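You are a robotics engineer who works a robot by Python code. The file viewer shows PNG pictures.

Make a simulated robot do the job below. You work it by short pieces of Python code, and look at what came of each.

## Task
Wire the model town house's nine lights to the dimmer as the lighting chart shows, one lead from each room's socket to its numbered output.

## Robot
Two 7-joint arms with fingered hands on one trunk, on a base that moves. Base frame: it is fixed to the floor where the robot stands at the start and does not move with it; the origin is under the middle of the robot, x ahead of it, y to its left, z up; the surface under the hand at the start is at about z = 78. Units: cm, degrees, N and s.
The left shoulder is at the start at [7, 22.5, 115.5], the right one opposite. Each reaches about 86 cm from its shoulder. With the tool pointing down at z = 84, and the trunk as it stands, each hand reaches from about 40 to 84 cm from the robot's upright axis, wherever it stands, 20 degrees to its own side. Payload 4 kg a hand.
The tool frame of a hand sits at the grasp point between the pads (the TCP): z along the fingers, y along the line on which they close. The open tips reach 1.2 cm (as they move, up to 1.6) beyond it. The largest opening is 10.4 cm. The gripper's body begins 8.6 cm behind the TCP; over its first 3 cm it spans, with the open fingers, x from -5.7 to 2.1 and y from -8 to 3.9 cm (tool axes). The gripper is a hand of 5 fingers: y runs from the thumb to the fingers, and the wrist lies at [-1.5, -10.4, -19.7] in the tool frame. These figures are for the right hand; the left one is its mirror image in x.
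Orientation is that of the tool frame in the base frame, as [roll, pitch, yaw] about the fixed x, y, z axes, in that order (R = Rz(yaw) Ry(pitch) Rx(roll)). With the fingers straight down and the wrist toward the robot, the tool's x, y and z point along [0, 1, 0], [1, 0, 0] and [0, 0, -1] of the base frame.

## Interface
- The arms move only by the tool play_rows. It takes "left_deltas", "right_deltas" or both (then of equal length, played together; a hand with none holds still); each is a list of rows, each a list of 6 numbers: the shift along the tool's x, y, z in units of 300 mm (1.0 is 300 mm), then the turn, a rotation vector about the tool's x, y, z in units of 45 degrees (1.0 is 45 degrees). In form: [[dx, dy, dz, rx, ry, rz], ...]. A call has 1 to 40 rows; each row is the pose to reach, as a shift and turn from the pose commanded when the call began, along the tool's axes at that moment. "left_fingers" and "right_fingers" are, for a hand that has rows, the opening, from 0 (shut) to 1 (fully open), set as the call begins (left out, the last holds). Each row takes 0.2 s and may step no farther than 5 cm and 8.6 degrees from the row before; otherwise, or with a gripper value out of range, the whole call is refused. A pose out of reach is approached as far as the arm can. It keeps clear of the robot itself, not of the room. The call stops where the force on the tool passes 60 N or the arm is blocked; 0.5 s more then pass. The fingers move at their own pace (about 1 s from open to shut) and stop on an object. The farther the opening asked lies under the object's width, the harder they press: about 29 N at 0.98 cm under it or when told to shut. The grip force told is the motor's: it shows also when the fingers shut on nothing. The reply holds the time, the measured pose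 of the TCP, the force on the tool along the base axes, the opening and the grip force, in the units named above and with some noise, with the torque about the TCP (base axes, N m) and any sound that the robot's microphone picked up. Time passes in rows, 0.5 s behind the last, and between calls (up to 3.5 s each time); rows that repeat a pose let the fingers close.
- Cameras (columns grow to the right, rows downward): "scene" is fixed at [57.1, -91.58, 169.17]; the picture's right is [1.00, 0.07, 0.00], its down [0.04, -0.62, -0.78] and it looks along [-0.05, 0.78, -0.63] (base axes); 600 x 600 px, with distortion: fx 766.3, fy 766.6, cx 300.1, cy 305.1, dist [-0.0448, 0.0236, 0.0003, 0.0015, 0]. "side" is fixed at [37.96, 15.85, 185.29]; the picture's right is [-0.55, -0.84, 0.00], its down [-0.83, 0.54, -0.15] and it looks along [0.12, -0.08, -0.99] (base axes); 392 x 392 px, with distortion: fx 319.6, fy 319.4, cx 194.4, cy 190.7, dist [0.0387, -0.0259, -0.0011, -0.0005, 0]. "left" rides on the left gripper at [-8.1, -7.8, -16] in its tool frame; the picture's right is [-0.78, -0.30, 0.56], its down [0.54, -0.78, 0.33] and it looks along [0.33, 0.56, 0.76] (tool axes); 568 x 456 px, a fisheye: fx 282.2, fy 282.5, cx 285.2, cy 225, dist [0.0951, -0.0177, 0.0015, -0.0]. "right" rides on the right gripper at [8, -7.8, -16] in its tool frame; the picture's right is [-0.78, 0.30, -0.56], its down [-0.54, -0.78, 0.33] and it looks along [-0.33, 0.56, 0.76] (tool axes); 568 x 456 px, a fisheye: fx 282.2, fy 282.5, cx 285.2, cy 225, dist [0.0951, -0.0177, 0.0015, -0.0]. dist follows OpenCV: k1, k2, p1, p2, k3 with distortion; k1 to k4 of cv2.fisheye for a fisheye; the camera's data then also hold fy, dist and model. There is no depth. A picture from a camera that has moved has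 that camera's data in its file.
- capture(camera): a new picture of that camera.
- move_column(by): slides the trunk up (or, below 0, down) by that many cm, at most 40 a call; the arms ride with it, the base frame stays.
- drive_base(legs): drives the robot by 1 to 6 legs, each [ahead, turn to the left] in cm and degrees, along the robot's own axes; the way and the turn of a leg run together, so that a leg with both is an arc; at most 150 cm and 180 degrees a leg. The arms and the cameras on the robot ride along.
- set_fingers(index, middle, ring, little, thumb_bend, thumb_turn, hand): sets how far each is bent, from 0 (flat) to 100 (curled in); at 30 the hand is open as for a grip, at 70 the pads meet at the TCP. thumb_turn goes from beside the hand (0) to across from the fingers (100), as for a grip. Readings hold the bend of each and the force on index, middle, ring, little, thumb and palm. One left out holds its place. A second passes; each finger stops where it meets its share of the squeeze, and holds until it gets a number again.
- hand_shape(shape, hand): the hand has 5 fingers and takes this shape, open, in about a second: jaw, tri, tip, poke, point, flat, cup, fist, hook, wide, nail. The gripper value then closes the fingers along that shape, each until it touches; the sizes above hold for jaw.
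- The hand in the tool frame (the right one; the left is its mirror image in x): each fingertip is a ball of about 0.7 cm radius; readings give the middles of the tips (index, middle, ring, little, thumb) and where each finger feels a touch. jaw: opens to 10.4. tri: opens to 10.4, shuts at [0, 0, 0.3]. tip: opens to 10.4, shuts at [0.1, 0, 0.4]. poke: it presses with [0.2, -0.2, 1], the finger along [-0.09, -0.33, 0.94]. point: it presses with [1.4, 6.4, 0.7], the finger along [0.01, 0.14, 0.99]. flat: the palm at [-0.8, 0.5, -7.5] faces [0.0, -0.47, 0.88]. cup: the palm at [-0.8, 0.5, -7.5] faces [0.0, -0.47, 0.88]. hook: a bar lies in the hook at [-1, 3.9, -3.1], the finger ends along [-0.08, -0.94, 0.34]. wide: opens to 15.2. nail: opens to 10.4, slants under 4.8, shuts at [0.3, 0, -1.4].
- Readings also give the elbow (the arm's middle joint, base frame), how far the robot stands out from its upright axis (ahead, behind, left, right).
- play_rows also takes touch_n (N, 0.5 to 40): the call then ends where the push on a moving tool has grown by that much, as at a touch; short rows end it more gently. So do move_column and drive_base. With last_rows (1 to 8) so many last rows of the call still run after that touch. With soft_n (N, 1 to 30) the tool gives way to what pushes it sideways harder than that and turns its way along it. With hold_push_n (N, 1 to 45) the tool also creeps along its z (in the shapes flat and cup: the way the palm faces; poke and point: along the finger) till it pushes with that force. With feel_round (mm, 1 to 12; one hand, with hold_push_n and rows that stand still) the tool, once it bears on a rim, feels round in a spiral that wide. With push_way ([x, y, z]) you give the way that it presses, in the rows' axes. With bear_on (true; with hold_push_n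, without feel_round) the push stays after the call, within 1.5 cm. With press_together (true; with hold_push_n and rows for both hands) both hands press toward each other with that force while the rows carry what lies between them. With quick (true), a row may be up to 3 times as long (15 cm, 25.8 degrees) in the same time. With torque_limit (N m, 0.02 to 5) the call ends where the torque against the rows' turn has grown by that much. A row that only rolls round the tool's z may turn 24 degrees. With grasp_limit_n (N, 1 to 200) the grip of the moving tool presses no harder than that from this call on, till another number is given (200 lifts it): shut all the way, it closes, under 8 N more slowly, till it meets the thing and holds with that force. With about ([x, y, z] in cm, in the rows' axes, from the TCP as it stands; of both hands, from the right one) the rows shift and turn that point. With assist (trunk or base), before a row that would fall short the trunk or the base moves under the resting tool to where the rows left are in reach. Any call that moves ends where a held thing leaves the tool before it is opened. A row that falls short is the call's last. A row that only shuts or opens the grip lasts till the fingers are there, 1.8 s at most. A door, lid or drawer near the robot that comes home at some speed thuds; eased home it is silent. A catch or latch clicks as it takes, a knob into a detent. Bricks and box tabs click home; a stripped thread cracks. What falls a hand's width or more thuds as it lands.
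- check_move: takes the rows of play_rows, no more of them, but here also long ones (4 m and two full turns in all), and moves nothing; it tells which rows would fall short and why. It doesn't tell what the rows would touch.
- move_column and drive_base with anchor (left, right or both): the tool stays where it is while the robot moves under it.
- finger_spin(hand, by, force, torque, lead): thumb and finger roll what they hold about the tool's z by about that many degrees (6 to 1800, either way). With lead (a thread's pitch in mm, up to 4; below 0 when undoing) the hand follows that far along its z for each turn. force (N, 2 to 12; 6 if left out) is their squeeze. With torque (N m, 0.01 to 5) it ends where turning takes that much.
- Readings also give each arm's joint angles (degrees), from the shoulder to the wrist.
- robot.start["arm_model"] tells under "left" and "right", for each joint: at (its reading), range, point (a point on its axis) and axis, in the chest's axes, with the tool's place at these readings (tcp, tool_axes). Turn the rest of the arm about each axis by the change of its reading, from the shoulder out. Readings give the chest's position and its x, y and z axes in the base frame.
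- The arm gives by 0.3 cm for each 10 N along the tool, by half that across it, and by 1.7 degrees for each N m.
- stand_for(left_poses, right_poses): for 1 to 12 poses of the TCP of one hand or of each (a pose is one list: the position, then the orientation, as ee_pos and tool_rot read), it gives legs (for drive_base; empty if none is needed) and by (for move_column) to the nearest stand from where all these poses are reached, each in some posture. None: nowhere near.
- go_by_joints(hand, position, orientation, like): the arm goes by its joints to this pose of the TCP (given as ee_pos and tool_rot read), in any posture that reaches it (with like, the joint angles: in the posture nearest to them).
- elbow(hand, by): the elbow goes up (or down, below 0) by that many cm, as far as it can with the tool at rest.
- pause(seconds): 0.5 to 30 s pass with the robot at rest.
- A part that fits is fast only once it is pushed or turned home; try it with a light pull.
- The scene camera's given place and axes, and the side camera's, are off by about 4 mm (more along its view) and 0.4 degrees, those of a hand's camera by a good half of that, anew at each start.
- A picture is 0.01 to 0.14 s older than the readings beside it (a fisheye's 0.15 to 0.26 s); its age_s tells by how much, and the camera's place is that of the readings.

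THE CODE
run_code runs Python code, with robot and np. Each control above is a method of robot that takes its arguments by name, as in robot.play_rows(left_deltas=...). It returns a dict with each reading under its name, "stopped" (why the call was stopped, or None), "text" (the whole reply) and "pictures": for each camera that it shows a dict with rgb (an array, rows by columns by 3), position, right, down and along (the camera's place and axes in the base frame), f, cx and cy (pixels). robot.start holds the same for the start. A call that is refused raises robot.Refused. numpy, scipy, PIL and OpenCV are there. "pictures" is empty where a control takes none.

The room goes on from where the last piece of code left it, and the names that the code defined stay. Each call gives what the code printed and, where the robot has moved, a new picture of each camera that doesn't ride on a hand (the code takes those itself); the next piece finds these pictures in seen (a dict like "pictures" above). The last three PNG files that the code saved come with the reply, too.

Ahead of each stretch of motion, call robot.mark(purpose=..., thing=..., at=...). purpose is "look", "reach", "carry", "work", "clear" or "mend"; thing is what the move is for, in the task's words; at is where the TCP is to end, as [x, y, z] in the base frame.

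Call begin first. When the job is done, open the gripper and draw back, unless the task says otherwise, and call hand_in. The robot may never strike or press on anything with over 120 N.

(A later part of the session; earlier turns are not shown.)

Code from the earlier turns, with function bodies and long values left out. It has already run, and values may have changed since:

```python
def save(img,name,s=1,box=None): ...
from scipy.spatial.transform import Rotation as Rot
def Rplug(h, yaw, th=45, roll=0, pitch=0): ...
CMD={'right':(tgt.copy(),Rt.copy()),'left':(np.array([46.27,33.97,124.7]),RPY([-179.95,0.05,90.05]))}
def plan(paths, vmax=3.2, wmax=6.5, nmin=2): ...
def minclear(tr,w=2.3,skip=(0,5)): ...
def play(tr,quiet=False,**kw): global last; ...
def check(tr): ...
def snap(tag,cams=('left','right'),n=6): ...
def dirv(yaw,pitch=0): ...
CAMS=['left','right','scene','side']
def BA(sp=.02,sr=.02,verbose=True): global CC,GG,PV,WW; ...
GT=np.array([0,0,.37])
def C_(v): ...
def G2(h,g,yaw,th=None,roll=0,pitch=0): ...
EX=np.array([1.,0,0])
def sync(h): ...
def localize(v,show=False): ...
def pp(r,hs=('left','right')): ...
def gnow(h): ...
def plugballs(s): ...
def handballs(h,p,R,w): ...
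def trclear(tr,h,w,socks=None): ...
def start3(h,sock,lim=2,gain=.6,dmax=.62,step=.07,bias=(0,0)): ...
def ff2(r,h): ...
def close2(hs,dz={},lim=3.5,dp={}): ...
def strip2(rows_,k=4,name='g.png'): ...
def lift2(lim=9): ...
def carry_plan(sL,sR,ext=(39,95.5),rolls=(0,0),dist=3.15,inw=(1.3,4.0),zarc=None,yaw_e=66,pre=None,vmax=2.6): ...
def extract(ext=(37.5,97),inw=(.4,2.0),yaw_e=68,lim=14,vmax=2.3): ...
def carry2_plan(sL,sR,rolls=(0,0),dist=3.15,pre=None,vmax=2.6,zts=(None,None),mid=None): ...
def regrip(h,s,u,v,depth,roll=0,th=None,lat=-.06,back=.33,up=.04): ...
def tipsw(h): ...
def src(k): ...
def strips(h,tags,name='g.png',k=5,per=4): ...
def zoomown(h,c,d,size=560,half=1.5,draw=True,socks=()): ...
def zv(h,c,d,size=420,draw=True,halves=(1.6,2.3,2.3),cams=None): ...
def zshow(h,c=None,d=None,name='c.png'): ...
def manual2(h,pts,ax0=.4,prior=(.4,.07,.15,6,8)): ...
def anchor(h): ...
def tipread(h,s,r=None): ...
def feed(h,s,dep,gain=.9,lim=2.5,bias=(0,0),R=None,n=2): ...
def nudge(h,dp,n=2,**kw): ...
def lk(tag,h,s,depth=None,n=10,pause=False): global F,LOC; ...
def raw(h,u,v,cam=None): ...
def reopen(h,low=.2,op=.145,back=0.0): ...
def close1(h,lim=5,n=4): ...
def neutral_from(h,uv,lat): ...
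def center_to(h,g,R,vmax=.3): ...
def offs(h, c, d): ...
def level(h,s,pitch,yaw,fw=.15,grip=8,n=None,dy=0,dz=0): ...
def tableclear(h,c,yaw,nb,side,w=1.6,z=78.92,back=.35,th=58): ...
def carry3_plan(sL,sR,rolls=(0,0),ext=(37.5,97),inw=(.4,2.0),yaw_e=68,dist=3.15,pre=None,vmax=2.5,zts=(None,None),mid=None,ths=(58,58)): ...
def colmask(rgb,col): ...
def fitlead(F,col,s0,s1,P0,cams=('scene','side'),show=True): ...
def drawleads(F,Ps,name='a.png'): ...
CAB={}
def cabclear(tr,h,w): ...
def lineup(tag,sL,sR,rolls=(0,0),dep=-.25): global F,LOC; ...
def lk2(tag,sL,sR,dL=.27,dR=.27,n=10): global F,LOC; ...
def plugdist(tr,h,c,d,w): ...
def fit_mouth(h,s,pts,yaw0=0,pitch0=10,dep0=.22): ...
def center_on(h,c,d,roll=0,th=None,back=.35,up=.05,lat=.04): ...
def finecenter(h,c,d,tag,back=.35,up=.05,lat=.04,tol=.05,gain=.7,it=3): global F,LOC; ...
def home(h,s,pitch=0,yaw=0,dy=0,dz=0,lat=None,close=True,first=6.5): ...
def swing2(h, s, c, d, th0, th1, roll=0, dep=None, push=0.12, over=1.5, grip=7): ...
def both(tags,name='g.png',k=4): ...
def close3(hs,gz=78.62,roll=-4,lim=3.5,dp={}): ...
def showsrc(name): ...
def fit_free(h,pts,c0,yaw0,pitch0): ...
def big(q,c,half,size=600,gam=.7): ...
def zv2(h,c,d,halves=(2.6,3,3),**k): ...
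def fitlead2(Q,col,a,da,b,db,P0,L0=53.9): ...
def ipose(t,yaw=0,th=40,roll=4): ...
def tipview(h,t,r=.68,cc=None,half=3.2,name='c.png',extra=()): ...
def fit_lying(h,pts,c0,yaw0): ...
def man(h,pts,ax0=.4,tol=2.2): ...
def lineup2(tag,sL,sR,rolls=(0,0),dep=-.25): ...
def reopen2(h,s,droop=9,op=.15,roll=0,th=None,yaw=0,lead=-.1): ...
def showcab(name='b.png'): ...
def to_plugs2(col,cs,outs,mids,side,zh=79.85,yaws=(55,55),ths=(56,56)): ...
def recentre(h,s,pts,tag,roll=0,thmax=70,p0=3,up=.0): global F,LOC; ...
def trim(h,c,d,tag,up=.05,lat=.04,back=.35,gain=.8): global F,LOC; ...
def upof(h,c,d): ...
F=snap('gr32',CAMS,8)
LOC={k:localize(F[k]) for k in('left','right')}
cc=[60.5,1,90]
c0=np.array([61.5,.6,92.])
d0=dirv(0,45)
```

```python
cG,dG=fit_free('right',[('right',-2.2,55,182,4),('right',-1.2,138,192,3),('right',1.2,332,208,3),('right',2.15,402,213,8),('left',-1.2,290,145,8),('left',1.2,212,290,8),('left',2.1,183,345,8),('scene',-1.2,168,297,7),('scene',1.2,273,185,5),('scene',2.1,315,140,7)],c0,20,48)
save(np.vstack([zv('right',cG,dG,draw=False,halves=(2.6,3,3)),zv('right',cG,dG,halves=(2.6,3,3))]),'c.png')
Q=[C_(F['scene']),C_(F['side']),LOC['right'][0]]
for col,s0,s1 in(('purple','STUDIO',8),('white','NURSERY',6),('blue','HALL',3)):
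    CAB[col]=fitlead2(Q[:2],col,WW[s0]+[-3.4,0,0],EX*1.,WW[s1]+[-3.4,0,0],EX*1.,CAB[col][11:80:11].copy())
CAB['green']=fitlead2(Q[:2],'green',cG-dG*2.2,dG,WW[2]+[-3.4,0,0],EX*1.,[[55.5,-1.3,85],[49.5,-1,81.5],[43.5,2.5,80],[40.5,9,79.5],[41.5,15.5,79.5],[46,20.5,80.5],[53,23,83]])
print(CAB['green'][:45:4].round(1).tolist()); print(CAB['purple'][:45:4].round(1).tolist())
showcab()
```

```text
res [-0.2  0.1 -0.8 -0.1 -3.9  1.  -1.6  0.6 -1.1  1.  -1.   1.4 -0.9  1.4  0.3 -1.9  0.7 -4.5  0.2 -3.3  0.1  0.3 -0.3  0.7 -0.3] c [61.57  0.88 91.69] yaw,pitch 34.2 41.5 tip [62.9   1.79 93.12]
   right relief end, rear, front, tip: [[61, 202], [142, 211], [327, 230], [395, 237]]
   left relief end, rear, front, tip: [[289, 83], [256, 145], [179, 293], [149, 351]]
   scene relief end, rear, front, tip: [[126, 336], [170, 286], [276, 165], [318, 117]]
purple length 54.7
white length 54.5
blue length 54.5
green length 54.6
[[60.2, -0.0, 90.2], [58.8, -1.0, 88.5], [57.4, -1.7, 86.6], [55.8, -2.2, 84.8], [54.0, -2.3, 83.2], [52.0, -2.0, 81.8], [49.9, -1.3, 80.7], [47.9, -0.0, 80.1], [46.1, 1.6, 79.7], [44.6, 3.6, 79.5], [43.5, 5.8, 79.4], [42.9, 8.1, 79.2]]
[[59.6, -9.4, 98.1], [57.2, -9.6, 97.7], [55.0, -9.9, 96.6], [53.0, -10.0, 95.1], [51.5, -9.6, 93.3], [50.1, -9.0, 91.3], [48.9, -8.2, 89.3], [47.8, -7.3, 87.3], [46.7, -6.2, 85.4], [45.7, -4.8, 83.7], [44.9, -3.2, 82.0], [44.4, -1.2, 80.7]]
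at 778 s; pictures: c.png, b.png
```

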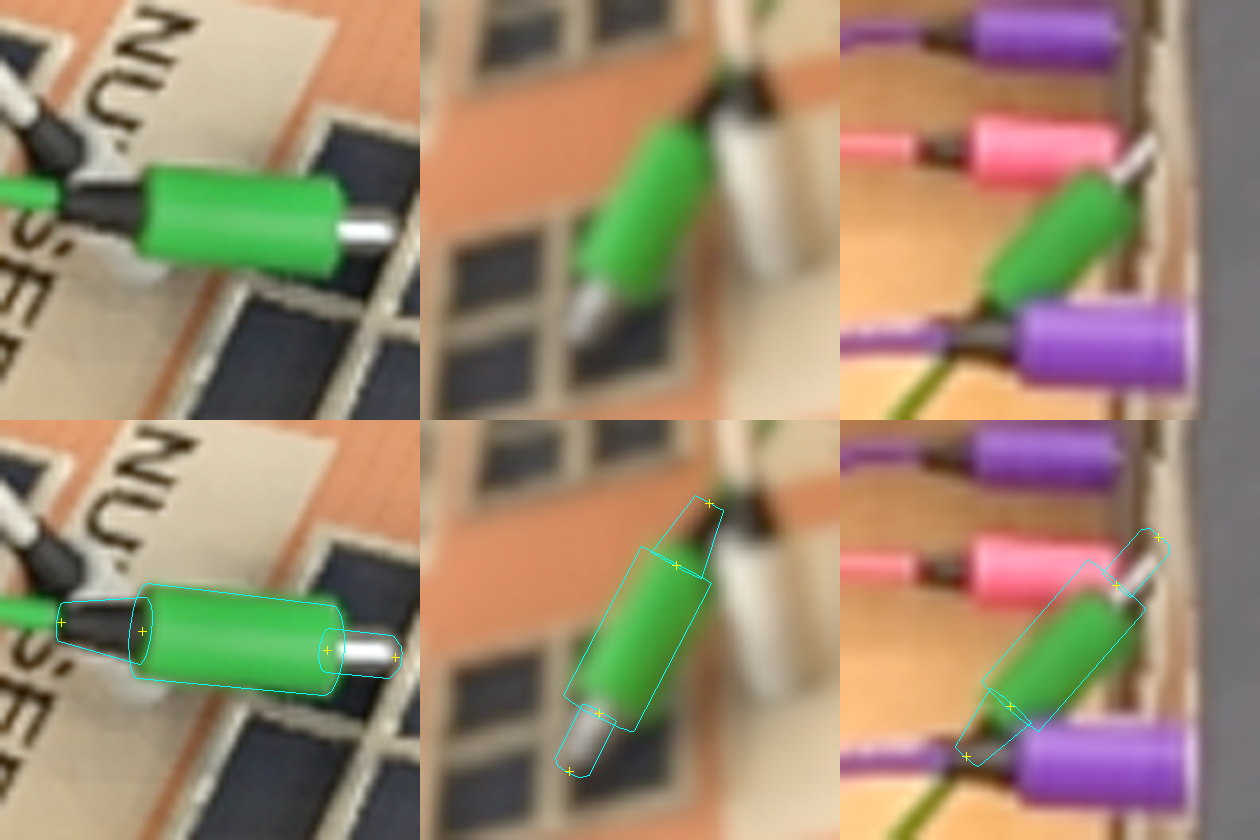

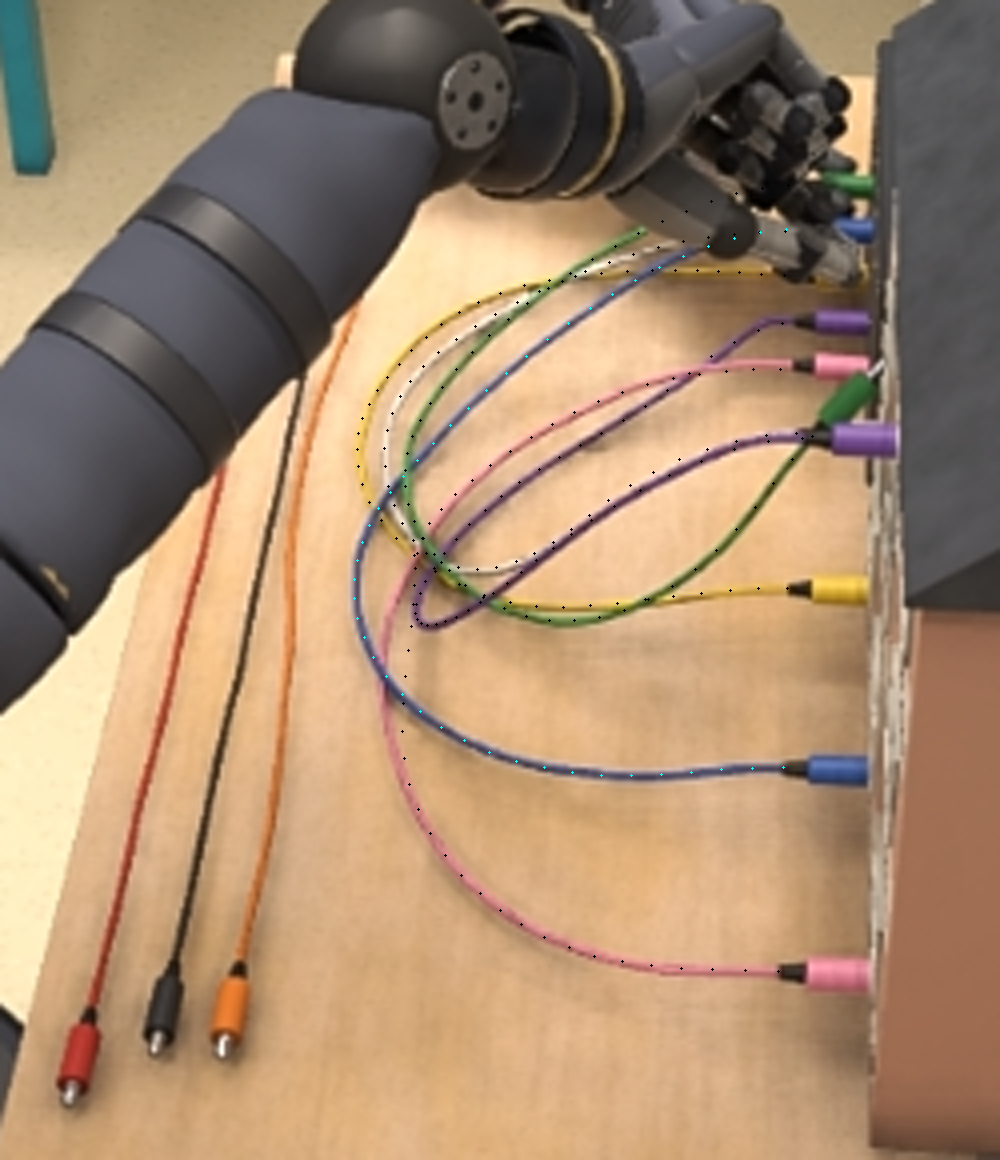

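```python
def Raxis(h,d,th,roll):
    yw,pt=np.degrees([np.arctan2(d[1],d[0]),np.arcsin(d[2])]); R=Rplug(h,yw,th+pt,0); sg=1 if h=='right' else -1
    return Rot.from_rotvec(-sg*np.array(d)*np.radians(roll)).as_matrix()@R
h='right'; res=[]
for th in (35,42,50,58):
  for ro in (-40,-25,-10,0,10,20,30,40,50,60,75):
    R=Raxis(h,dG,th,ro); g=cG-dG*.3; p=g-R@GT; tr={h:[(p,R)]}
    m=minclear(tr,1.8,skip=())[h]; cc=cabclear(tr,h,1.8); tc=trclear(tr,h,1.8,['NURSERY'])
    P,rr=handballs(h,p,R,1.8); B=plugballs('NURSERY')[:10]; wb=(np.linalg.norm(P[:,None]-B[None,:,:3],axis=2)-rr[:,None]-B[None,:,3]).min()
    print(th,ro,{k:v[0] for k,v in m.items()},{k:v[0] for k,v in cc.items()},'white plug',round(wb,2),'turn',round(np.degrees(Rot.from_matrix(CMD[h][1].T@R).magnitude())))
```

```text
35 -40 {'house': -4.13, 'table': 2.0} {'purple': 0.44, 'pink': 0.0} white plug -0.18 turn 70
35 -25 {'house': -0.31} {'purple': -0.09} white plug 0.23 turn 59
35 -10 {'house': -0.15} {'purple': -1.82, 'white': 1.48} white plug 0.62 turn 49
35 0 {'house': -0.0} {'purple': -3.65, 'white': 1.4} white plug 0.87 turn 44
35 10 {'house': 0.17} {'purple': -1.95, 'white': 1.33} white plug 0.86 turn 41
35 20 {'house': 0.37} {'purple': -0.01, 'white': 1.29} white plug 0.74 turn 40
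35 30 {'house': 0.59} {'white': 1.25} white plug 0.62 turn 42
35 40 {'house': 0.81} {'white': 1.25} white plug 0.48 turn 46
35 50 {'house': 0.8} {'white': 1.27} white plug 0.33 turn 51
35 60 {'house': 0.6} {'white': 1.33} white plug 0.16 turn 57
35 75 {'house': 0.31} {'white': 1.46} white plug -0.11 turn 69
42 -40 {'house': -2.95, 'table': 0.1} {'purple': 1.33, 'pink': 1.07} white plug -0.19 turn 72
42 -25 {'house': -0.31, 'table': 2.29} {'purple': 0.43, 'pink': 0.53} white plug 0.22 turn 61
42 -10 {'house': -0.15} {'purple': -1.0, 'white': 1.42} white plug 0.61 turn 53
42 0 {'house': -0.0} {'purple': -2.84, 'white': 1.33} white plug 0.86 turn 49
42 10 {'house': 0.17} {'purple': -2.76, 'white': 1.26} white plug 0.87 turn 46
42 20 {'house': 0.37} {'purple': -0.99, 'white': 1.2} white plug 0.75 turn 46
42 30 {'house': 0.59} {'purple': 0.73, 'white': 1.14} white plug 0.63 turn 48
42 40 {'house': 0.81} {'white': 1.15} white plug 0.49 turn 51
42 50 {'house': 0.8} {'white': 1.2} white plug 0.33 turn 56
42 60 {'house': 0.59} {'white': 1.26} white plug 0.17 turn 62
42 75 {'house': 0.31} {'white': 1.29} white plug -0.1 turn 73
50 -40 {'house': -1.76, 'table': -1.93} {'pink': -1.18, 'green': 1.45} white plug -0.2 turn 74
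50 -25 {'house': -0.31, 'table': -0.01} {'purple': 0.96, 'pink': 1.01, 'green': 1.45} white plug 0.21 turn 65
50 -10 {'house': -0.15, 'table': 1.87} {'purple': -0.25, 'white': 1.27, 'pink': 0.77, 'green': 1.45} white plug 0.61 turn 57
50 0 {'house': -0.0, 'table': 3.04} {'purple': -1.75, 'white': 1.07, 'green': 1.45} white plug 0.86 turn 54
50 10 {'house': 0.17} {'purple': -2.98, 'white': 0.8, 'green': 1.45} white plug 0.87 turn 52
50 20 {'house': 0.37} {'purple': -2.11, 'white': 0.56, 'green': 1.45} white plug 0.75 turn 53
50 30 {'house': 0.59} {'purple': -0.58, 'white': 0.37, 'green': 1.45} white plug 0.62 turn 54
50 40 {'house': 0.81} {'purple': 0.9, 'white': 0.26, 'green': 1.45} white plug 0.5 turn 58
50 50 {'house': 0.79} {'white': 0.37, 'green': 1.45} white plug 0.34 turn 62
50 60 {'house': 0.59} {'white': 0.21, 'green': 1.45} white plug 0.17 turn 68
50 75 {'house': 0.3} {'white': -0.0, 'green': 1.45} white plug -0.12 turn 78
58 -40 {'house': -0.76, 'table': -3.77} {'pink': -3.73, 'green': 1.4} white plug -0.21 turn 77
58 -25 {'house': -0.31, 'table': -2.13} {'white': 1.3, 'pink': -0.22, 'green': 1.4} white plug 0.2 turn 69
58 -10 {'house': -0.15, 'table': -0.41} {'purple': 0.46, 'white': 0.84, 'pink': 1.23, 'green': 1.4} white plug 0.6 turn 63
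58 0 {'house': -0.0, 'table': 0.74} {'purple': -0.66, 'white': 0.47, 'pink': 0.65, 'green': 1.4} white plug 0.85 turn 60
58 10 {'house': 0.17, 'table': 1.83} {'purple': -2.08, 'white': 0.1, 'pink': 1.02, 'green': 1.4} white plug 0.87 turn 59
58 20 {'house': 0.37, 'table': 2.85} {'purple': -2.71, 'white': -0.25, 'green': 1.4} white plug 0.74 turn 59
58 30 {'house': 0.58, 'table': 3.75} {'purple': -1.82, 'white': -0.56, 'green': 1.4} white plug 0.6 turn 61
58 40 {'house': 0.81} {'purple': -0.56, 'white': -0.67, 'green': 1.4} white plug 0.46 turn 65
58 50 {'house': 0.78} {'purple': 0.68, 'white': -0.03, 'green': 1.4} white plug 0.33 turn 69
58 60 {'house': 0.58} {'white': -0.73, 'green': 1.4} white plug 0.15 turn 75
58 75 {'house': 0.3} {'white': -0.94, 'green': 1.4} white plug -0.15 turn 84
at 778 s; pictures: none, as the robot has not moved
```

```python
for th in (40,44,47,52):
    R=Rplug(h,0,th,0); p=WW['ATTIC']+[-1.5,0,0]-R@GT; print(th,minclear({h:[(p,R)]},1.0))
sync(h); Rg=Raxis(h,dG,47,39); u=np.cross(dG,Rg[:,1]); u*=np.sign(u@(-Rg[:,2])); print(u,Rg[:,1],Rg[:,2])
g=cG-dG*.3+u*.05-Rg[:,1]*.04; pg=g-Rg@GT
W={h:[(CMD[h][0]+[-1.6,0,-.3],CMD[h][1]),(pg+u*3.6-dG*.5,Rg),(pg+u*1.7,Rg)]}
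tr=plan(W,vmax=1.2,wmax=5.5); tr[h].append(tr[h][-1]); print(len(tr[h]),check(tr),minclear(tr,2.0,skip=()),cabclear(tr,h,2.0),trclear(tr,h,2.0,['STUDIO','NURSERY']))
print([ (p+R@GT).round(1).tolist() for p,R in tr[h]]); print(check({h:tr[h]+[(pg,Rg)]}))
B=np.array([cG+dG*s for s in np.linspace(-1,2,7)]); print([round((np.linalg.norm(handballs(h,p,R,2.0)[0][:,None]-B[None],axis=2)-handballs(h,p,R,2.0)[1][:,None]-.57).min(),2) for p,R in tr[h]])
```

```text
40 {'right': {'house': (0.46, 11, 0), 'roof': (-0.14, 11, 0)}}
44 {'right': {'house': (0.91, 11, 0), 'roof': (0.31, 11, 0)}}
47 {'right': {'house': (1.24, 11, 0), 'roof': (0.64, 11, 0)}}
52 {'right': {'house': (1.8, 11, 0), 'roof': (1.2, 11, 0)}}
[-0.77941178  0.23161593  0.58212657] [-0.09140967  0.87717121 -0.4713968 ] [0.98485619 0.14966339 0.08751658]
18 every row is in reach {'right': {'house': (1.86, 0, 0), 'roof': (2.12, 11, 0)}} {} (1.67, 'NURSERY', 'body', 16)
[[60.4, 0.6, 98.3], [59.7, 0.6, 98.2], [59.3, 0.6, 98.0], [59.1, 0.6, 97.8], [58.9, 0.7, 97.5], [58.8, 0.7, 97.1], [58.6, 0.8, 96.6], [58.5, 0.9, 96.1], [58.4, 1.0, 95.6], [58.3, 1.1, 95.1], [58.3, 1.2, 94.6], [58.3, 1.3, 94.1], [58.2, 1.3, 93.7], [58.2, 1.4, 93.3], [58.7, 1.3, 93.0], [59.4, 1.2, 92.7], [60.0, 1.1, 92.5], [60.0, 1.1, 92.5]]
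every row is in reach
[np.float64(4.52), np.float64(4.75), np.float64(4.79), np.float64(4.69), np.float64(4.55), np.float64(4.37), np.float64(4.16), np.float64(3.93), np.float64(3.67), np.float64(3.41), np.float64(3.17), np.float64(2.97), np.float64(2.79), np.float64(2.66), np.float64(2.19), np.float64(1.52), np.float64(1.06), np.float64(1.06)]
at 778 s; pictures: scene, side
```

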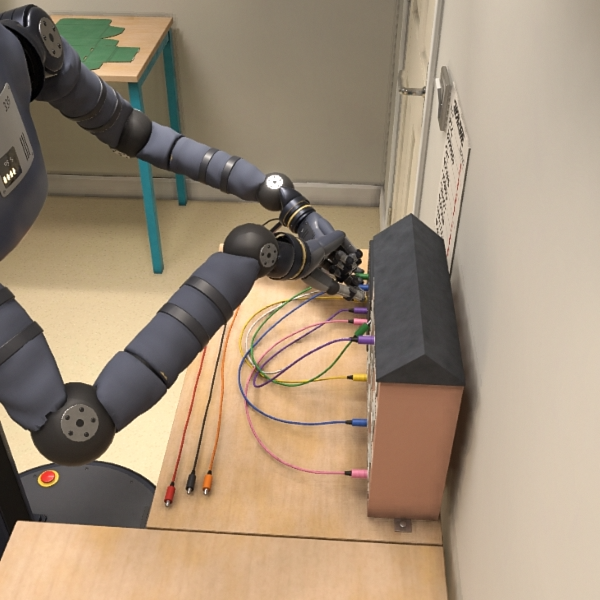

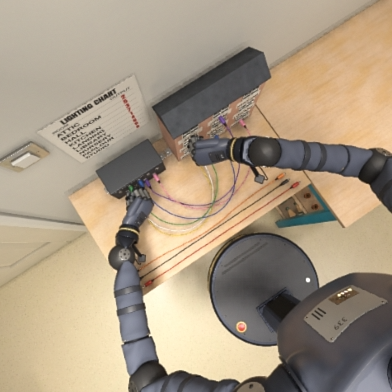

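```python
Rg=Raxis(h,dG,50,42); u=np.cross(dG,Rg[:,1]); u*=np.sign(u@(-Rg[:,2]))
g=cG-dG*.3+u*.05-Rg[:,1]*.04; pg=g-Rg@GT
W={h:[(CMD[h][0]+[-1.6,0,-.3],CMD[h][1]),(pg+u*3.4-dG*.3,Rg),(pg+u*1.6,Rg)]}
tr=plan(W,vmax=1.3,wmax=6); tr[h].append(tr[h][-1]); c=check(tr); print(len(tr[h]),c,minclear(tr,2.0,skip=()),cabclear(tr,h,2.0))
assert 'every row' in c
robot.mark(purpose='mend',thing='re-grip the green house plug that leans on the nursery plug',at=list(pg))
r=play(tr,quiet=True,right_fingers=.19,grasp_limit_n=4); pp(r,[h])
F=snap('gr33',('left','right','scene'),6); LOC={k:localize(F[k],True) for k in('left','right')}
print(LOC[h][1],CMD[h][0],r['right_ee_pos']); zshow(h,cG,dG)
```

```text
19 every row is in reach {'right': {'house': (1.85, 0, 0), 'roof': (2.11, 11, 0)}} {}
right pos [59.52, 1.19, 92.25] w 1.74 g 0.1 ff 0.0 0.0 ang None tips [0.02, 1.58, 0.38] [-0.05, -1.81, 0.25] F [0.5, 1.0, -0.4] None
  localize left [-0.    0.01  0.01  0.    0.    0.01] 11 pts, median err 0.24 max 0.9
  localize right [ 0.15 -0.04 -0.05 -0.02  0.01 -0.02] 17 pts, median err 0.21 max 0.7
[59.33031851  1.34154184 92.3703213 ] [59.72977397  1.12766386 92.37815389] [59.52, 1.19, 92.25]
   right relief end, rear, front, tip: [[171, 100], [198, 165], [253, 300], [272, 346]]
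   left relief end, rear, front, tip: [[314, 42], [270, 124], [168, 319], [130, 395]]
   scene relief end, rear, front, tip: [[98, 378], [157, 311], [299, 150], [355, 86]]
at 782 s; pictures: scene, side, c.png
```

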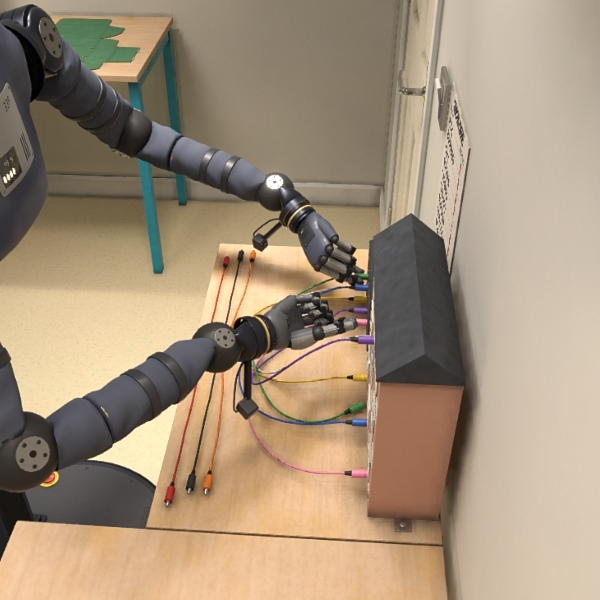

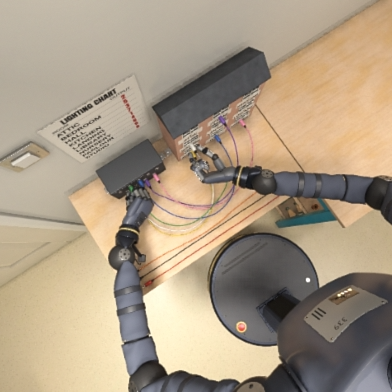

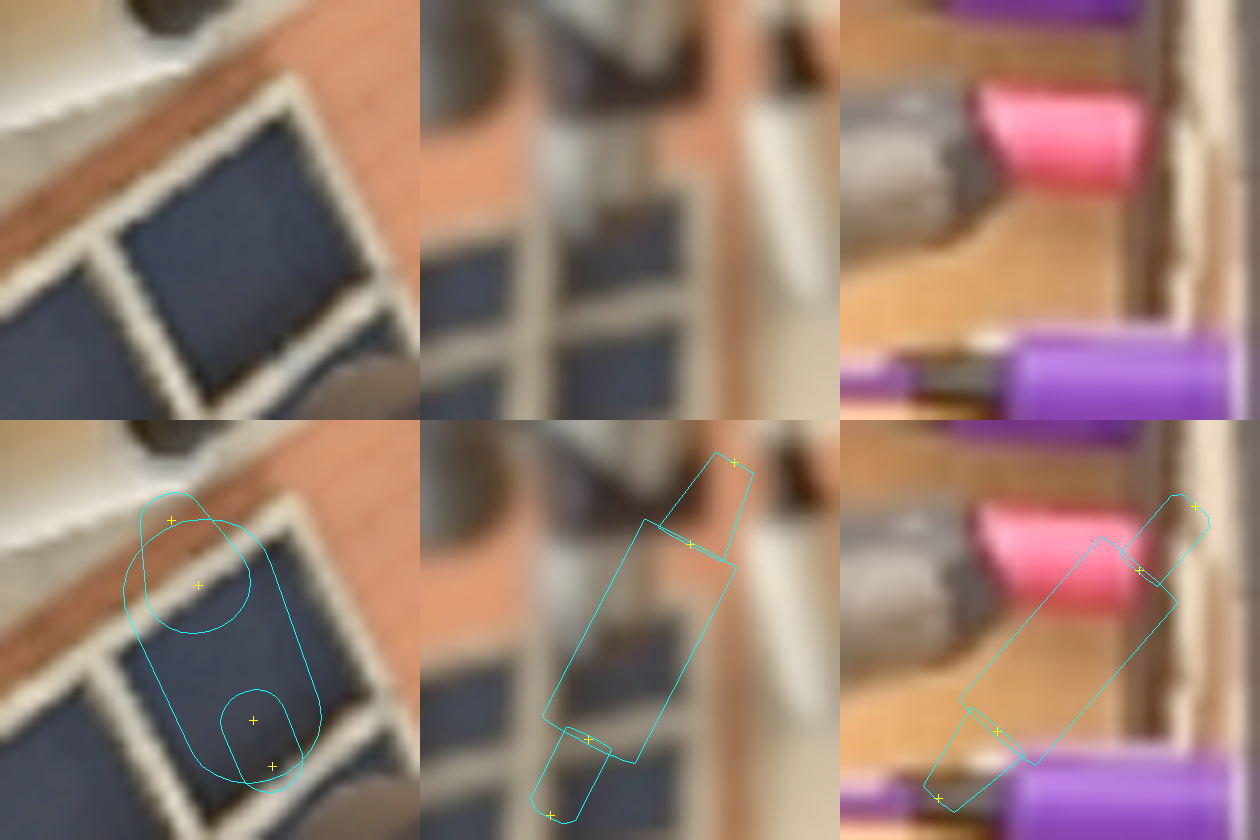

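```python
F=snap('gr34',CAMS,8); LOC={k:localize(F[k]) for k in('left','right')}
cc=[56,-4,79]
save(np.vstack([np.hstack([big(LOC['left'][0],cc,12),big(LOC['right'][0],cc,12)]),np.hstack([big(C_(F['scene']),cc,12),big(C_(F['side']),cc,14)])]),'a.png')
c0=np.array([61.2,-3.6,78.57]); d0=dirv(35)
save(np.vstack([zv('right',c0,d0,draw=False,halves=(2.6,3,3)),zv('right',c0,d0,halves=(2.6,3,3))]),'c.png')
```

```text
right relief end, rear, front, tip: [[156, 149], [187, 186], [251, 260], [272, 284]]
   left relief end, rear, front, tip: [[194, 70], [207, 137], [236, 298], [248, 362]]
   scene relief end, rear, front, tip: [[92, 277], [148, 251], [283, 190], [336, 166]]
at 782 s; pictures: a.png, c.png
```

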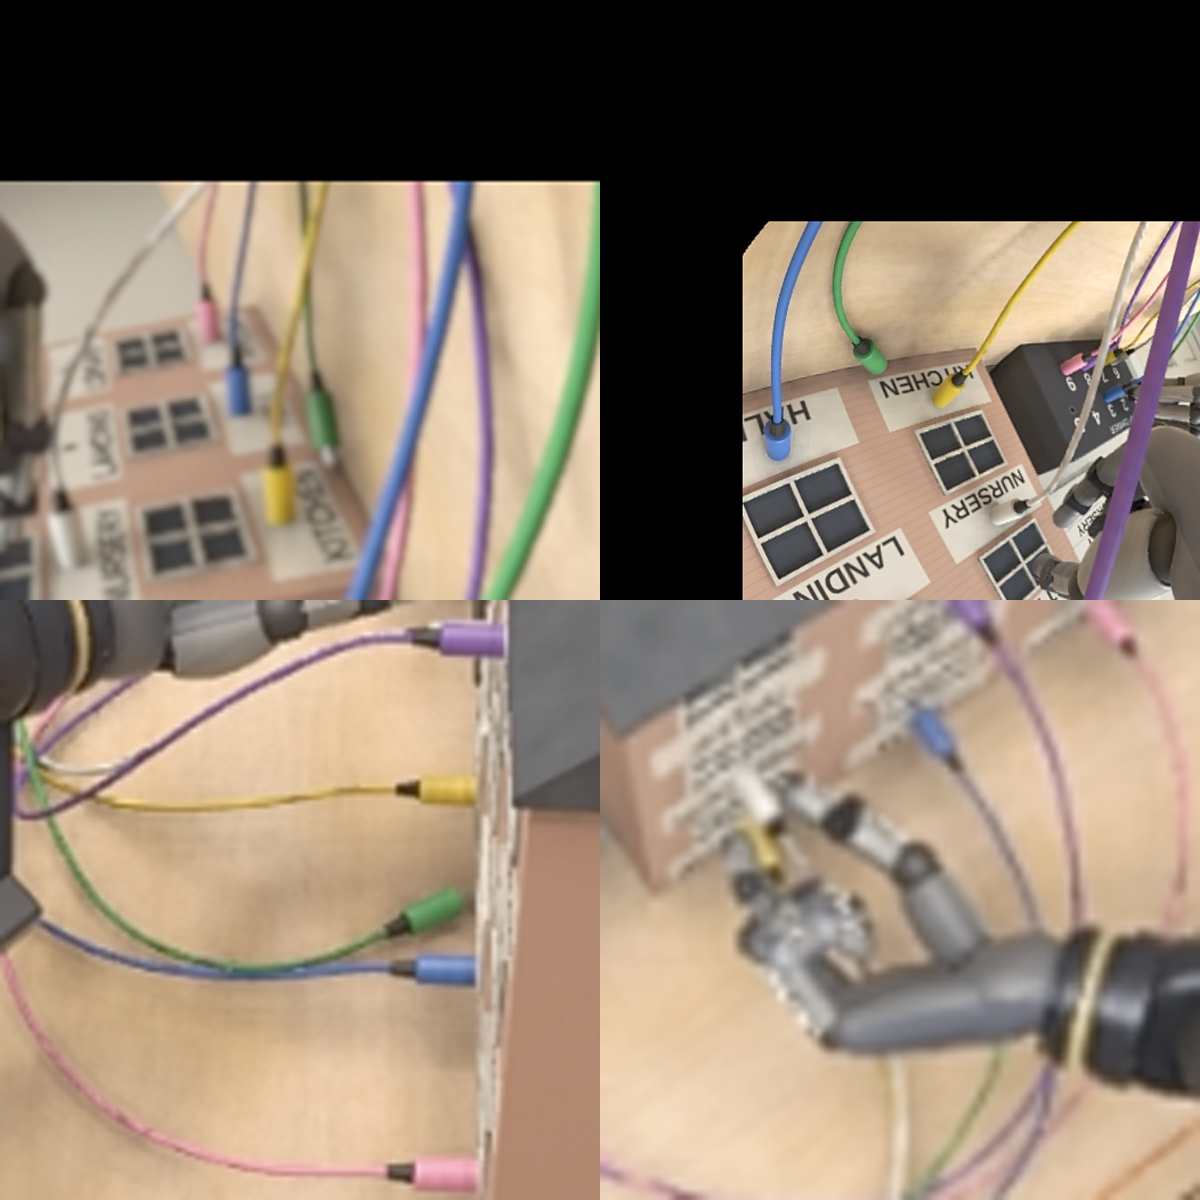

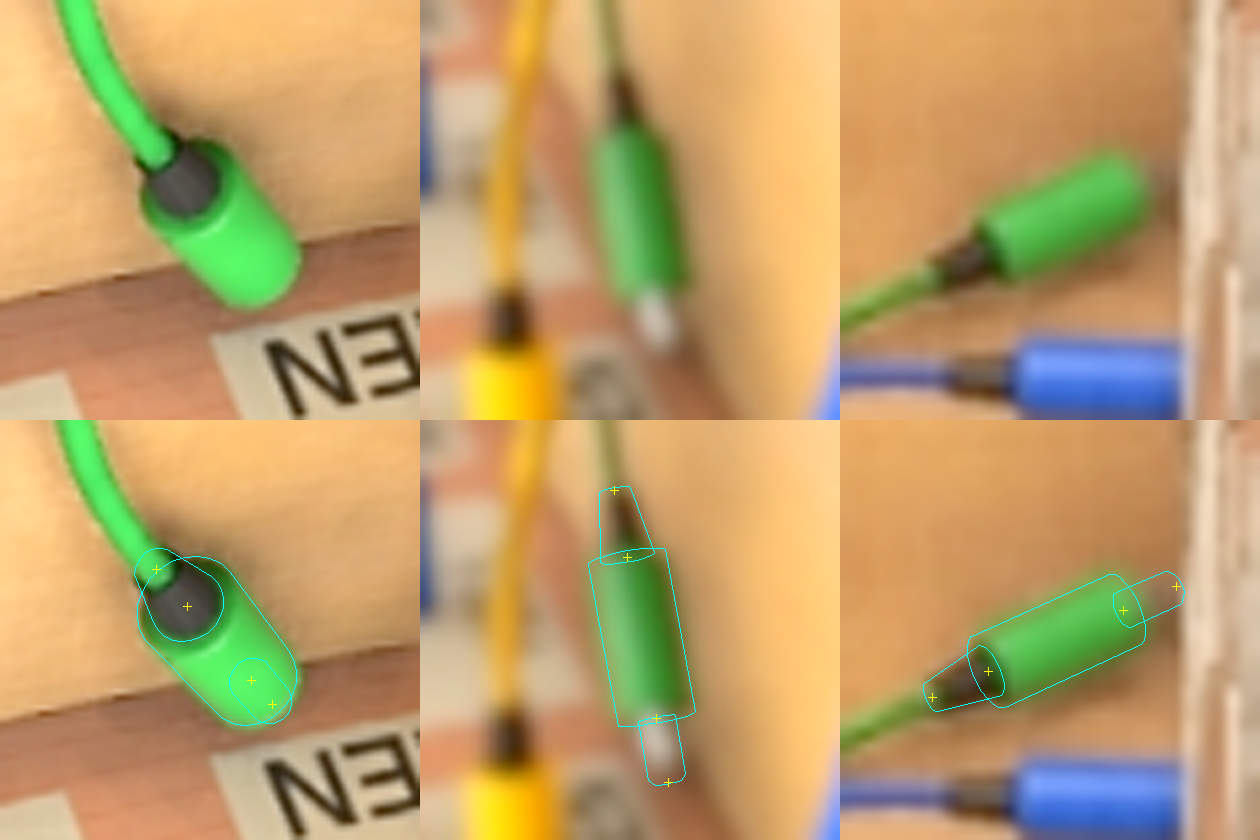

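```python
cG,dG=fit_lying('right',[('right',-1.2,187,186,3),('right',-2.2,160,152,5),('right',1.2,252,262,4),('scene',-1.2,150,252,5),('scene',1.2,288,183,5),('left',-1.2,207,130,8),('left',1.2,232,292,8)],c0,35)
Q=[C_(F['scene']),C_(F['side'])]
CAB['green']=fitlead2(Q,'green',cG-dG*2.2,dG,WW[2]+[-3.4,0,0],EX*1.,[[53.5,-7,78.3],[47.5,-4,78.5],[44,1.5,79.3],[42.5,8,79.3],[43.5,15,79.3],[47.5,20.5,80.7],[53.5,23,83.3]])
for col,s0,s1 in(('purple','STUDIO',8),('white','NURSERY',6)):
    CAB[col]=fitlead2(Q,col,WW[s0]+[-3.4,0,0],EX*1.,WW[s1]+[-3.4,0,0],EX*1.,CAB[col][11:80:11].copy())
for col in('green','purple','white'): print(col,CAB[col][:49:4].round(1).tolist())
for yaw in(-25,-15,-5,5,15,25,35):
  for th in(50,58):
    R=Rplug(h,yaw,th,0); g=cG-dG*.5; g[2]=78.72; p=g-R@GT; tr={h:[(p,R)]}
    P,rr=handballs(h,p,R,2.0); out={}
    for s in('HALL','KITCHEN','NURSERY'):
        B=plugballs(s)[:10]; out[s]=round((np.linalg.norm(P[:,None]-B[None,:,:3],axis=2)-rr[:,None]-B[None,:,3]).min(),2)
    print(yaw,th,{k:v[0] for k,v in minclear(tr,2.0,skip=())[h].items()},{k:(v[0],v[2]) for k,v in cabclear(tr,h,2.0).items() if k!='green'},out)
```

```text
res [ 0.3  0.3 -0.6 -0.3 -0.3 -0.3 -0.2 -0.8 -0.8  0.8 -0.1  0.9  0.4  0.9  0.   0.  -0.   0.3] c [61.2  -3.6  78.59] yaw 34.9
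green length 53.9
purple length 54.2
white length 54.3
green [[59.4, -4.9, 78.6], [57.3, -6.1, 78.4], [55.0, -6.8, 78.2], [52.6, -6.7, 78.1], [50.3, -5.9, 78.2], [48.3, -4.4, 78.3], [46.8, -2.5, 78.5], [45.7, -0.4, 78.5], [44.8, 1.9, 78.5], [44.0, 4.1, 78.3], [43.3, 6.4, 78.2], [42.9, 8.8, 78.1], [42.7, 11.2, 78.4]]
purple [[59.6, -9.4, 98.1], [57.3, -9.3, 97.5], [55.2, -9.3, 96.2], [53.3, -9.0, 94.6], [51.7, -8.6, 92.9], [50.3, -8.1, 91.0], [49.1, -7.3, 89.1], [47.9, -6.4, 87.2], [46.7, -5.4, 85.3], [45.5, -4.2, 83.6], [44.4, -2.7, 82.1], [43.8, -0.8, 80.8], [43.7, 1.5, 79.7]]
white [[59.6, 0.6, 89.7], [57.3, 0.6, 89.2], [55.1, 0.6, 88.1], [53.1, 0.6, 86.6], [51.3, 0.7, 84.9], [49.7, 1.0, 83.2], [48.2, 1.6, 81.4], [46.5, 2.5, 79.8], [44.9, 4.0, 78.7], [43.5, 5.8, 78.2], [42.4, 8.0, 78.2], [41.7, 10.4, 78.4], [41.5, 12.8, 78.6]]
-25 50 {'house': 0.83, 'table': -0.03} {'purple': (-1.5, [49.0, -7.0, 89.0]), 'white': (0.44, [52.0, 1.0, 86.0]), 'yellow': (-0.77, [59.0, 1.0, 81.0])} {'HALL': np.float64(3.08), 'KITCHEN': np.float64(-0.48), 'NURSERY': np.float64(1.22)}
-25 58 {'house': 0.83, 'table': -0.03} {'purple': (-1.39, [48.0, -6.0, 87.0]), 'white': (0.12, [51.0, 1.0, 85.0]), 'yellow': (-0.53, [58.0, 1.0, 81.0])} {'HALL': np.float64(3.26), 'KITCHEN': np.float64(-0.48), 'NURSERY': np.float64(2.22)}
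-15 50 {'house': 1.1, 'table': -0.03} {'purple': (-2.25, [49.0, -8.0, 90.0]), 'white': (0.92, [52.0, 1.0, 86.0]), 'yellow': (-0.59, [58.0, 1.0, 81.0])} {'HALL': np.float64(2.59), 'KITCHEN': np.float64(-0.11), 'NURSERY': np.float64(1.79)}
-15 58 {'house': 1.09, 'table': -0.03} {'purple': (-1.78, [48.0, -7.0, 88.0]), 'white': (0.76, [56.0, 1.0, 89.0]), 'yellow': (-0.73, [57.0, 1.0, 81.0])} {'HALL': np.float64(2.77), 'KITCHEN': np.float64(-0.25), 'NURSERY': np.float64(2.85)}
-5 50 {'house': 1.38, 'table': -0.03} {'purple': (-1.3, [50.0, -8.0, 91.0]), 'white': (1.14, [55.0, 1.0, 88.0]), 'yellow': (-0.04, [58.0, 1.0, 81.0]), 'blue': (1.27, [57.0, -9.0, 81.0])} {'HALL': np.float64(2.01), 'KITCHEN': np.float64(0.16), 'NURSERY': np.float64(2.4)}
-5 58 {'house': 1.37, 'table': -0.03} {'purple': (-1.26, [48.0, -7.0, 88.0]), 'white': (1.13, [54.0, 1.0, 87.0]), 'yellow': (-0.03, [57.0, 1.0, 81.0]), 'blue': (1.07, [56.0, -9.0, 81.0])} {'HALL': np.float64(2.23), 'KITCHEN': np.float64(0.27), 'NURSERY': np.float64(3.47)}
5 50 {'house': 1.36, 'table': -0.03} {'purple': (-0.02, [50.0, -8.0, 91.0]), 'yellow': (0.53, [57.0, 1.0, 81.0]), 'blue': (0.65, [57.0, -9.0, 81.0])} {'HALL': np.float64(1.35), 'KITCHEN': np.float64(0.68), 'NURSERY': np.float64(3.03)}
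5 58 {'house': 1.36, 'table': -0.03} {'purple': (0.06, [49.0, -7.0, 89.0]), 'yellow': (0.57, [58.0, 1.0, 81.0]), 'blue': (0.32, [57.0, -9.0, 81.0])} {'HALL': np.float64(1.59), 'KITCHEN': np.float64(0.92), 'NURSERY': np.float64(4.06)}
15 50 {'house': 1.05, 'table': -0.03} {'purple': (1.32, [50.0, -8.0, 91.0]), 'yellow': (0.99, [58.0, 1.0, 81.0]), 'blue': (0.12, [58.0, -9.0, 81.0])} {'HALL': np.float64(0.63), 'KITCHEN': np.float64(1.3), 'NURSERY': np.float64(3.59)}
15 58 {'house': 1.06, 'table': -0.03} {'yellow': (1.07, [58.0, 1.0, 81.0]), 'blue': (-0.32, [57.0, -9.0, 81.0])} {'HALL': np.float64(0.84), 'KITCHEN': np.float64(1.6), 'NURSERY': np.float64(4.59)}
25 50 {'house': 0.76, 'table': -0.03} {'yellow': (1.49, [58.0, 1.0, 81.0]), 'blue': (-0.27, [59.0, -9.0, 81.0])} {'HALL': np.float64(-0.1), 'KITCHEN': np.float64(1.93), 'NURSERY': np.float64(4.09)}
25 58 {'house': 0.77, 'table': -0.03} {'blue': (-0.75, [58.0, -9.0, 81.0])} {'HALL': np.float64(0.03), 'KITCHEN': np.float64(2.27), 'NURSERY': np.float64(5.05)}
35 50 {'house': 0.5, 'table': -0.03} {'blue': (-0.52, [60.0, -9.0, 81.0])} {'HALL': np.float64(-0.68), 'KITCHEN': np.float64(2.56), 'NURSERY': np.float64(4.53)}
35 58 {'house': 0.5, 'table': -0.03} {'blue': (-0.97, [59.0, -9.0, 81.0])} {'HALL': np.float64(-0.89), 'KITCHEN': np.float64(2.92), 'NURSERY': np.float64(5.44)}
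at 782 s; pictures: none, as the robot has not moved
```

```python
sync(h)
YW=10; gg=cG-dG*.5; print(gg)
W={h:[(CMD[h][0]+[-1.2,-.8,1.8],Rot.from_matrix([CMD[h][1],CMD[h][1],Rplug(h,-28,58)]).mean().as_matrix()),G2(h,[57.3,-4.6,94],-28,58),G2(h,[58.0,-5.2,87],-30,58),G2(h,[59.0,-5.2,82.3],-22,58),G2(h,[60.2,-4.3,80.6],0,58),G2(h,[gg[0],gg[1],79.9],YW,58)]}
tr=plan(W,vmax=1.6,wmax=6); tr[h].append(tr[h][-1]); c=check(tr); print(len(tr[h]),c,minclear(tr,2.2,skip=()))
for i,(p,R) in enumerate(tr[h]):
    P,rr=handballs(h,p,R,2.2); out={}
    for s in('HALL','KITCHEN','NURSERY','STUDIO'):
        B=plugballs(s)[:10]; x=(np.linalg.norm(P[:,None]-B[None,:,:3],axis=2)-rr[:,None]-B[None,:,3]).min()
        if x<1.5: out[s]=round(float(x),1)
    for col in('purple','white','yellow','blue'):
        C=CAB[col]; D=np.linalg.norm(P[:,None]-C[None],axis=2)-rr[:,None]-.17; a,b=np.unravel_index(D.argmin(),D.shape)
        if D[a,b]<.8: out[col]=(round(float(D[a,b]),1),int(a),(R.T@(C[b]-P[a])).round(1).tolist())
    print(i,(p+R@GT).round(1),round(np.degrees(np.arctan2(-R[0,1],R[1,1]))),out)
```

```text
[60.79484382 -3.88349058 78.58544735]
31 every row is in reach {'right': {'house': (1.19, 5, 29), 'table': (1.15, 0, 29)}}
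0 [59.5  1.3 92.7] 3 {}
1 [59.3  1.2 93. ] 2 {}
2 [59.1  1.1 93.4] 0 {}
3 [58.9  1.  93.8] -1 {}
4 [58.7  0.7 94.1] -3 {}
5 [58.5  0.5 94.2] -5 {}
6 [58.3  0.1 94.1] -7 {}
7 [58.1 -0.5 94.1] -10 {}
8 [57.9 -1.2 94.1] -13 {}
9 [57.7 -2.  94.1] -17 {}
10 [57.6 -2.8 94. ] -20 {}
11 [57.4 -3.6 94. ] -24 {}
12 [57.3 -4.2 94. ] -26 {}
13 [57.3 -4.6 94. ] -28 {}
14 [57.3 -4.8 93.4] -29 {}
15 [57.5 -5.  91.8] -29 {}
16 [57.7 -5.1 89.8] -30 {}
17 [57.9 -5.2 87.8] -30 {'white': (0.2, 37, [0.6, 1.0, -0.0])}
18 [58.1 -5.2 86.2] -30 {'white': (-0.4, 41, [0.1, 0.6, -0.0])}
19 [58.4 -5.2 84.4] -28 {'purple': (0.5, 22, [0.3, -1.5, 4.1]), 'white': (-0.9, 44, [0.1, 0.1, -0.1])}
20 [58.8 -5.2 83. ] -24 {'purple': (-0.9, 22, [0.6, -1.1, 2.7]), 'white': (-1.0, 4, [-0.1, 0.1, -0.0])}
21 [59.1 -5.2 82.1] -21 {'purple': (-2.0, 22, [0.2, -0.8, 1.7]), 'white': (-0.6, 17, [0.0, 0.5, 0.1])}
22 [59.3 -5.1 81.7] -17 {'purple': (-2.9, 22, [0.1, -0.4, 0.9]), 'white': (-0.4, 17, [0.2, 0.7, -0.3])}
23 [59.6 -4.8 81.3] -12 {'purple': (-3.5, 22, [0.1, 0.2, 0.2]), 'white': (-0.1, 17, [-0.2, 1.0, -0.4])}
24 [59.8 -4.6 81. ] -7 {'purple': (-3.0, 22, [-0.4, 0.6, -0.4]), 'white': (0.2, 17, [0.0, 1.3, -0.5])}
25 [60.1 -4.4 80.8] -2 {'KITCHEN': 1.4, 'purple': (-2.3, 22, [-0.4, 1.2, -1.0]), 'white': (0.6, 17, [-0.3, 1.7, -0.5])}
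26 [60.3 -4.2 80.5] 1 {'HALL': 1.5, 'KITCHEN': 1.4, 'purple': (-1.5, 22, [-0.4, 1.8, -1.5])}
27 [60.5 -4.1 80.3] 5 {'HALL': 1.4, 'KITCHEN': 1.3, 'purple': (-0.9, 22, [-0.9, 2.1, -1.9])}
28 [60.7 -4.  80.1] 8 {'HALL': 1.2, 'KITCHEN': 1.3, 'purple': (-0.3, 22, [-0.9, 2.6, -2.3])}
29 [60.8 -3.9 79.9] 10 {'HALL': 1.1, 'KITCHEN': 1.3, 'purple': (0.1, 22, [-0.9, 3.0, -2.5]), 'blue': (0.7, 55, [1.0, -1.5, 0.4])}
30 [60.8 -3.9 79.9] 10 {'HALL': 1.1, 'KITCHEN': 1.3, 'purple': (0.1, 22, [-0.9, 3.0, -2.5]), 'blue': (0.7, 55, [1.0, -1.5, 0.4])}
at 782 s; pictures: scene, side
```

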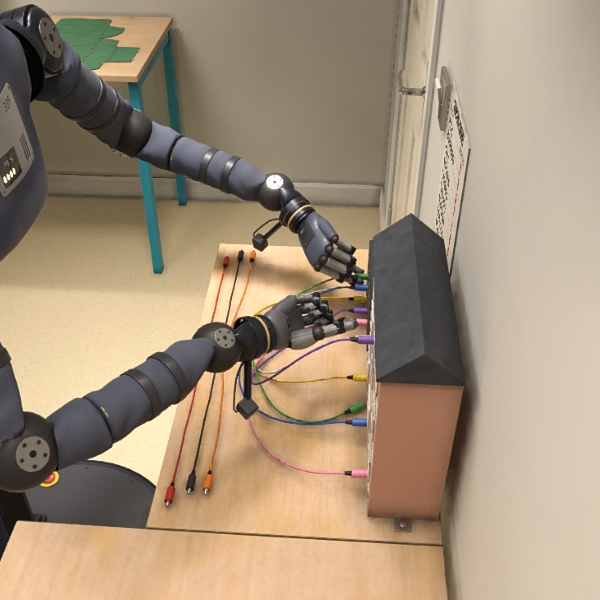

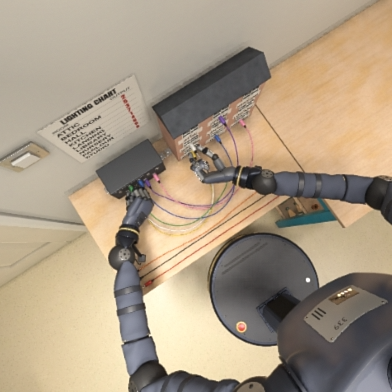

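```python
W={h:[(CMD[h][0]+[-1.2,-.9,1.8],Rot.from_matrix([CMD[h][1],CMD[h][1],Rplug(h,-24,58)]).mean().as_matrix()),G2(h,[57.5,-5.2,93.6],-23,58),G2(h,[58.2,-5.9,87],-24,58),G2(h,[59.1,-5.7,82.4],-17,58),G2(h,[60.2,-4.4,80.6],1,58),G2(h,[gg[0],gg[1],79.9],YW,58)]}
tr=plan(W,vmax=1.6,wmax=6.5); tr[h].append(tr[h][-1]); c=check(tr); print(len(tr[h]),c,minclear(tr,2.2,skip=()),trclear(tr,h,2.2,['HALL','KITCHEN']))
assert 'every row' in c
robot.mark(purpose='mend',thing='pick the fallen green house plug from the table',at=list(tr[h][-1][0]))
r=play(tr,quiet=True,right_fingers=.21,grasp_limit_n=3.5); pp(r,[h])
F=snap('gr35',CAMS,6); LOC={k:localize(F[k],True) for k in('left','right')}
print(LOC[h][1],CMD[h][0],r['right_ee_pos']); save(np.vstack([zv('right',cG,dG,draw=False,halves=(2.2,3,3)),zv('right',cG,dG,halves=(2.2,3,3))]),'c.png')
save(np.hstack([F['right']['rgb'],F['left']['rgb']]),'b.png')
```

```text
27 every row is in reach {'right': {'house': (1.19, 5, 25), 'table': (1.15, 0, 25)}} (0.63, 'HALL', 'cable', 26)
right pos [60.9, -4.19, 80.24] w 2.0 g 0.0 ff 0.0 0.0 ang None tips [0.05, 1.81, 0.35] [0.04, -1.89, 0.3] F [0.6, 0.4, -0.2] None
  localize left [ 0.    0.02  0.02 -0.    0.01  0.01] 11 pts, median err 0.22 max 1.0
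  localize right [ 0.01 -0.    0.17 -0.04 -0.01  0.02] 4 pts, median err 0.5 max 1.2
[61.04553553 -4.01407701 80.2014165 ] [60.48583301 -3.93797752 80.09607013] [60.9, -4.19, 80.24]
   right relief end, rear, front, tip: [[185, 213], [203, 216], [238, 223], [250, 225]]
   left relief end, rear, front, tip: [[193, 70], [205, 137], [235, 298], [246, 362]]
   scene relief end, rear, front, tip: [[92, 276], [149, 250], [284, 189], [337, 165]]
at 787 s; pictures: scene, side, c.png, b.png
```

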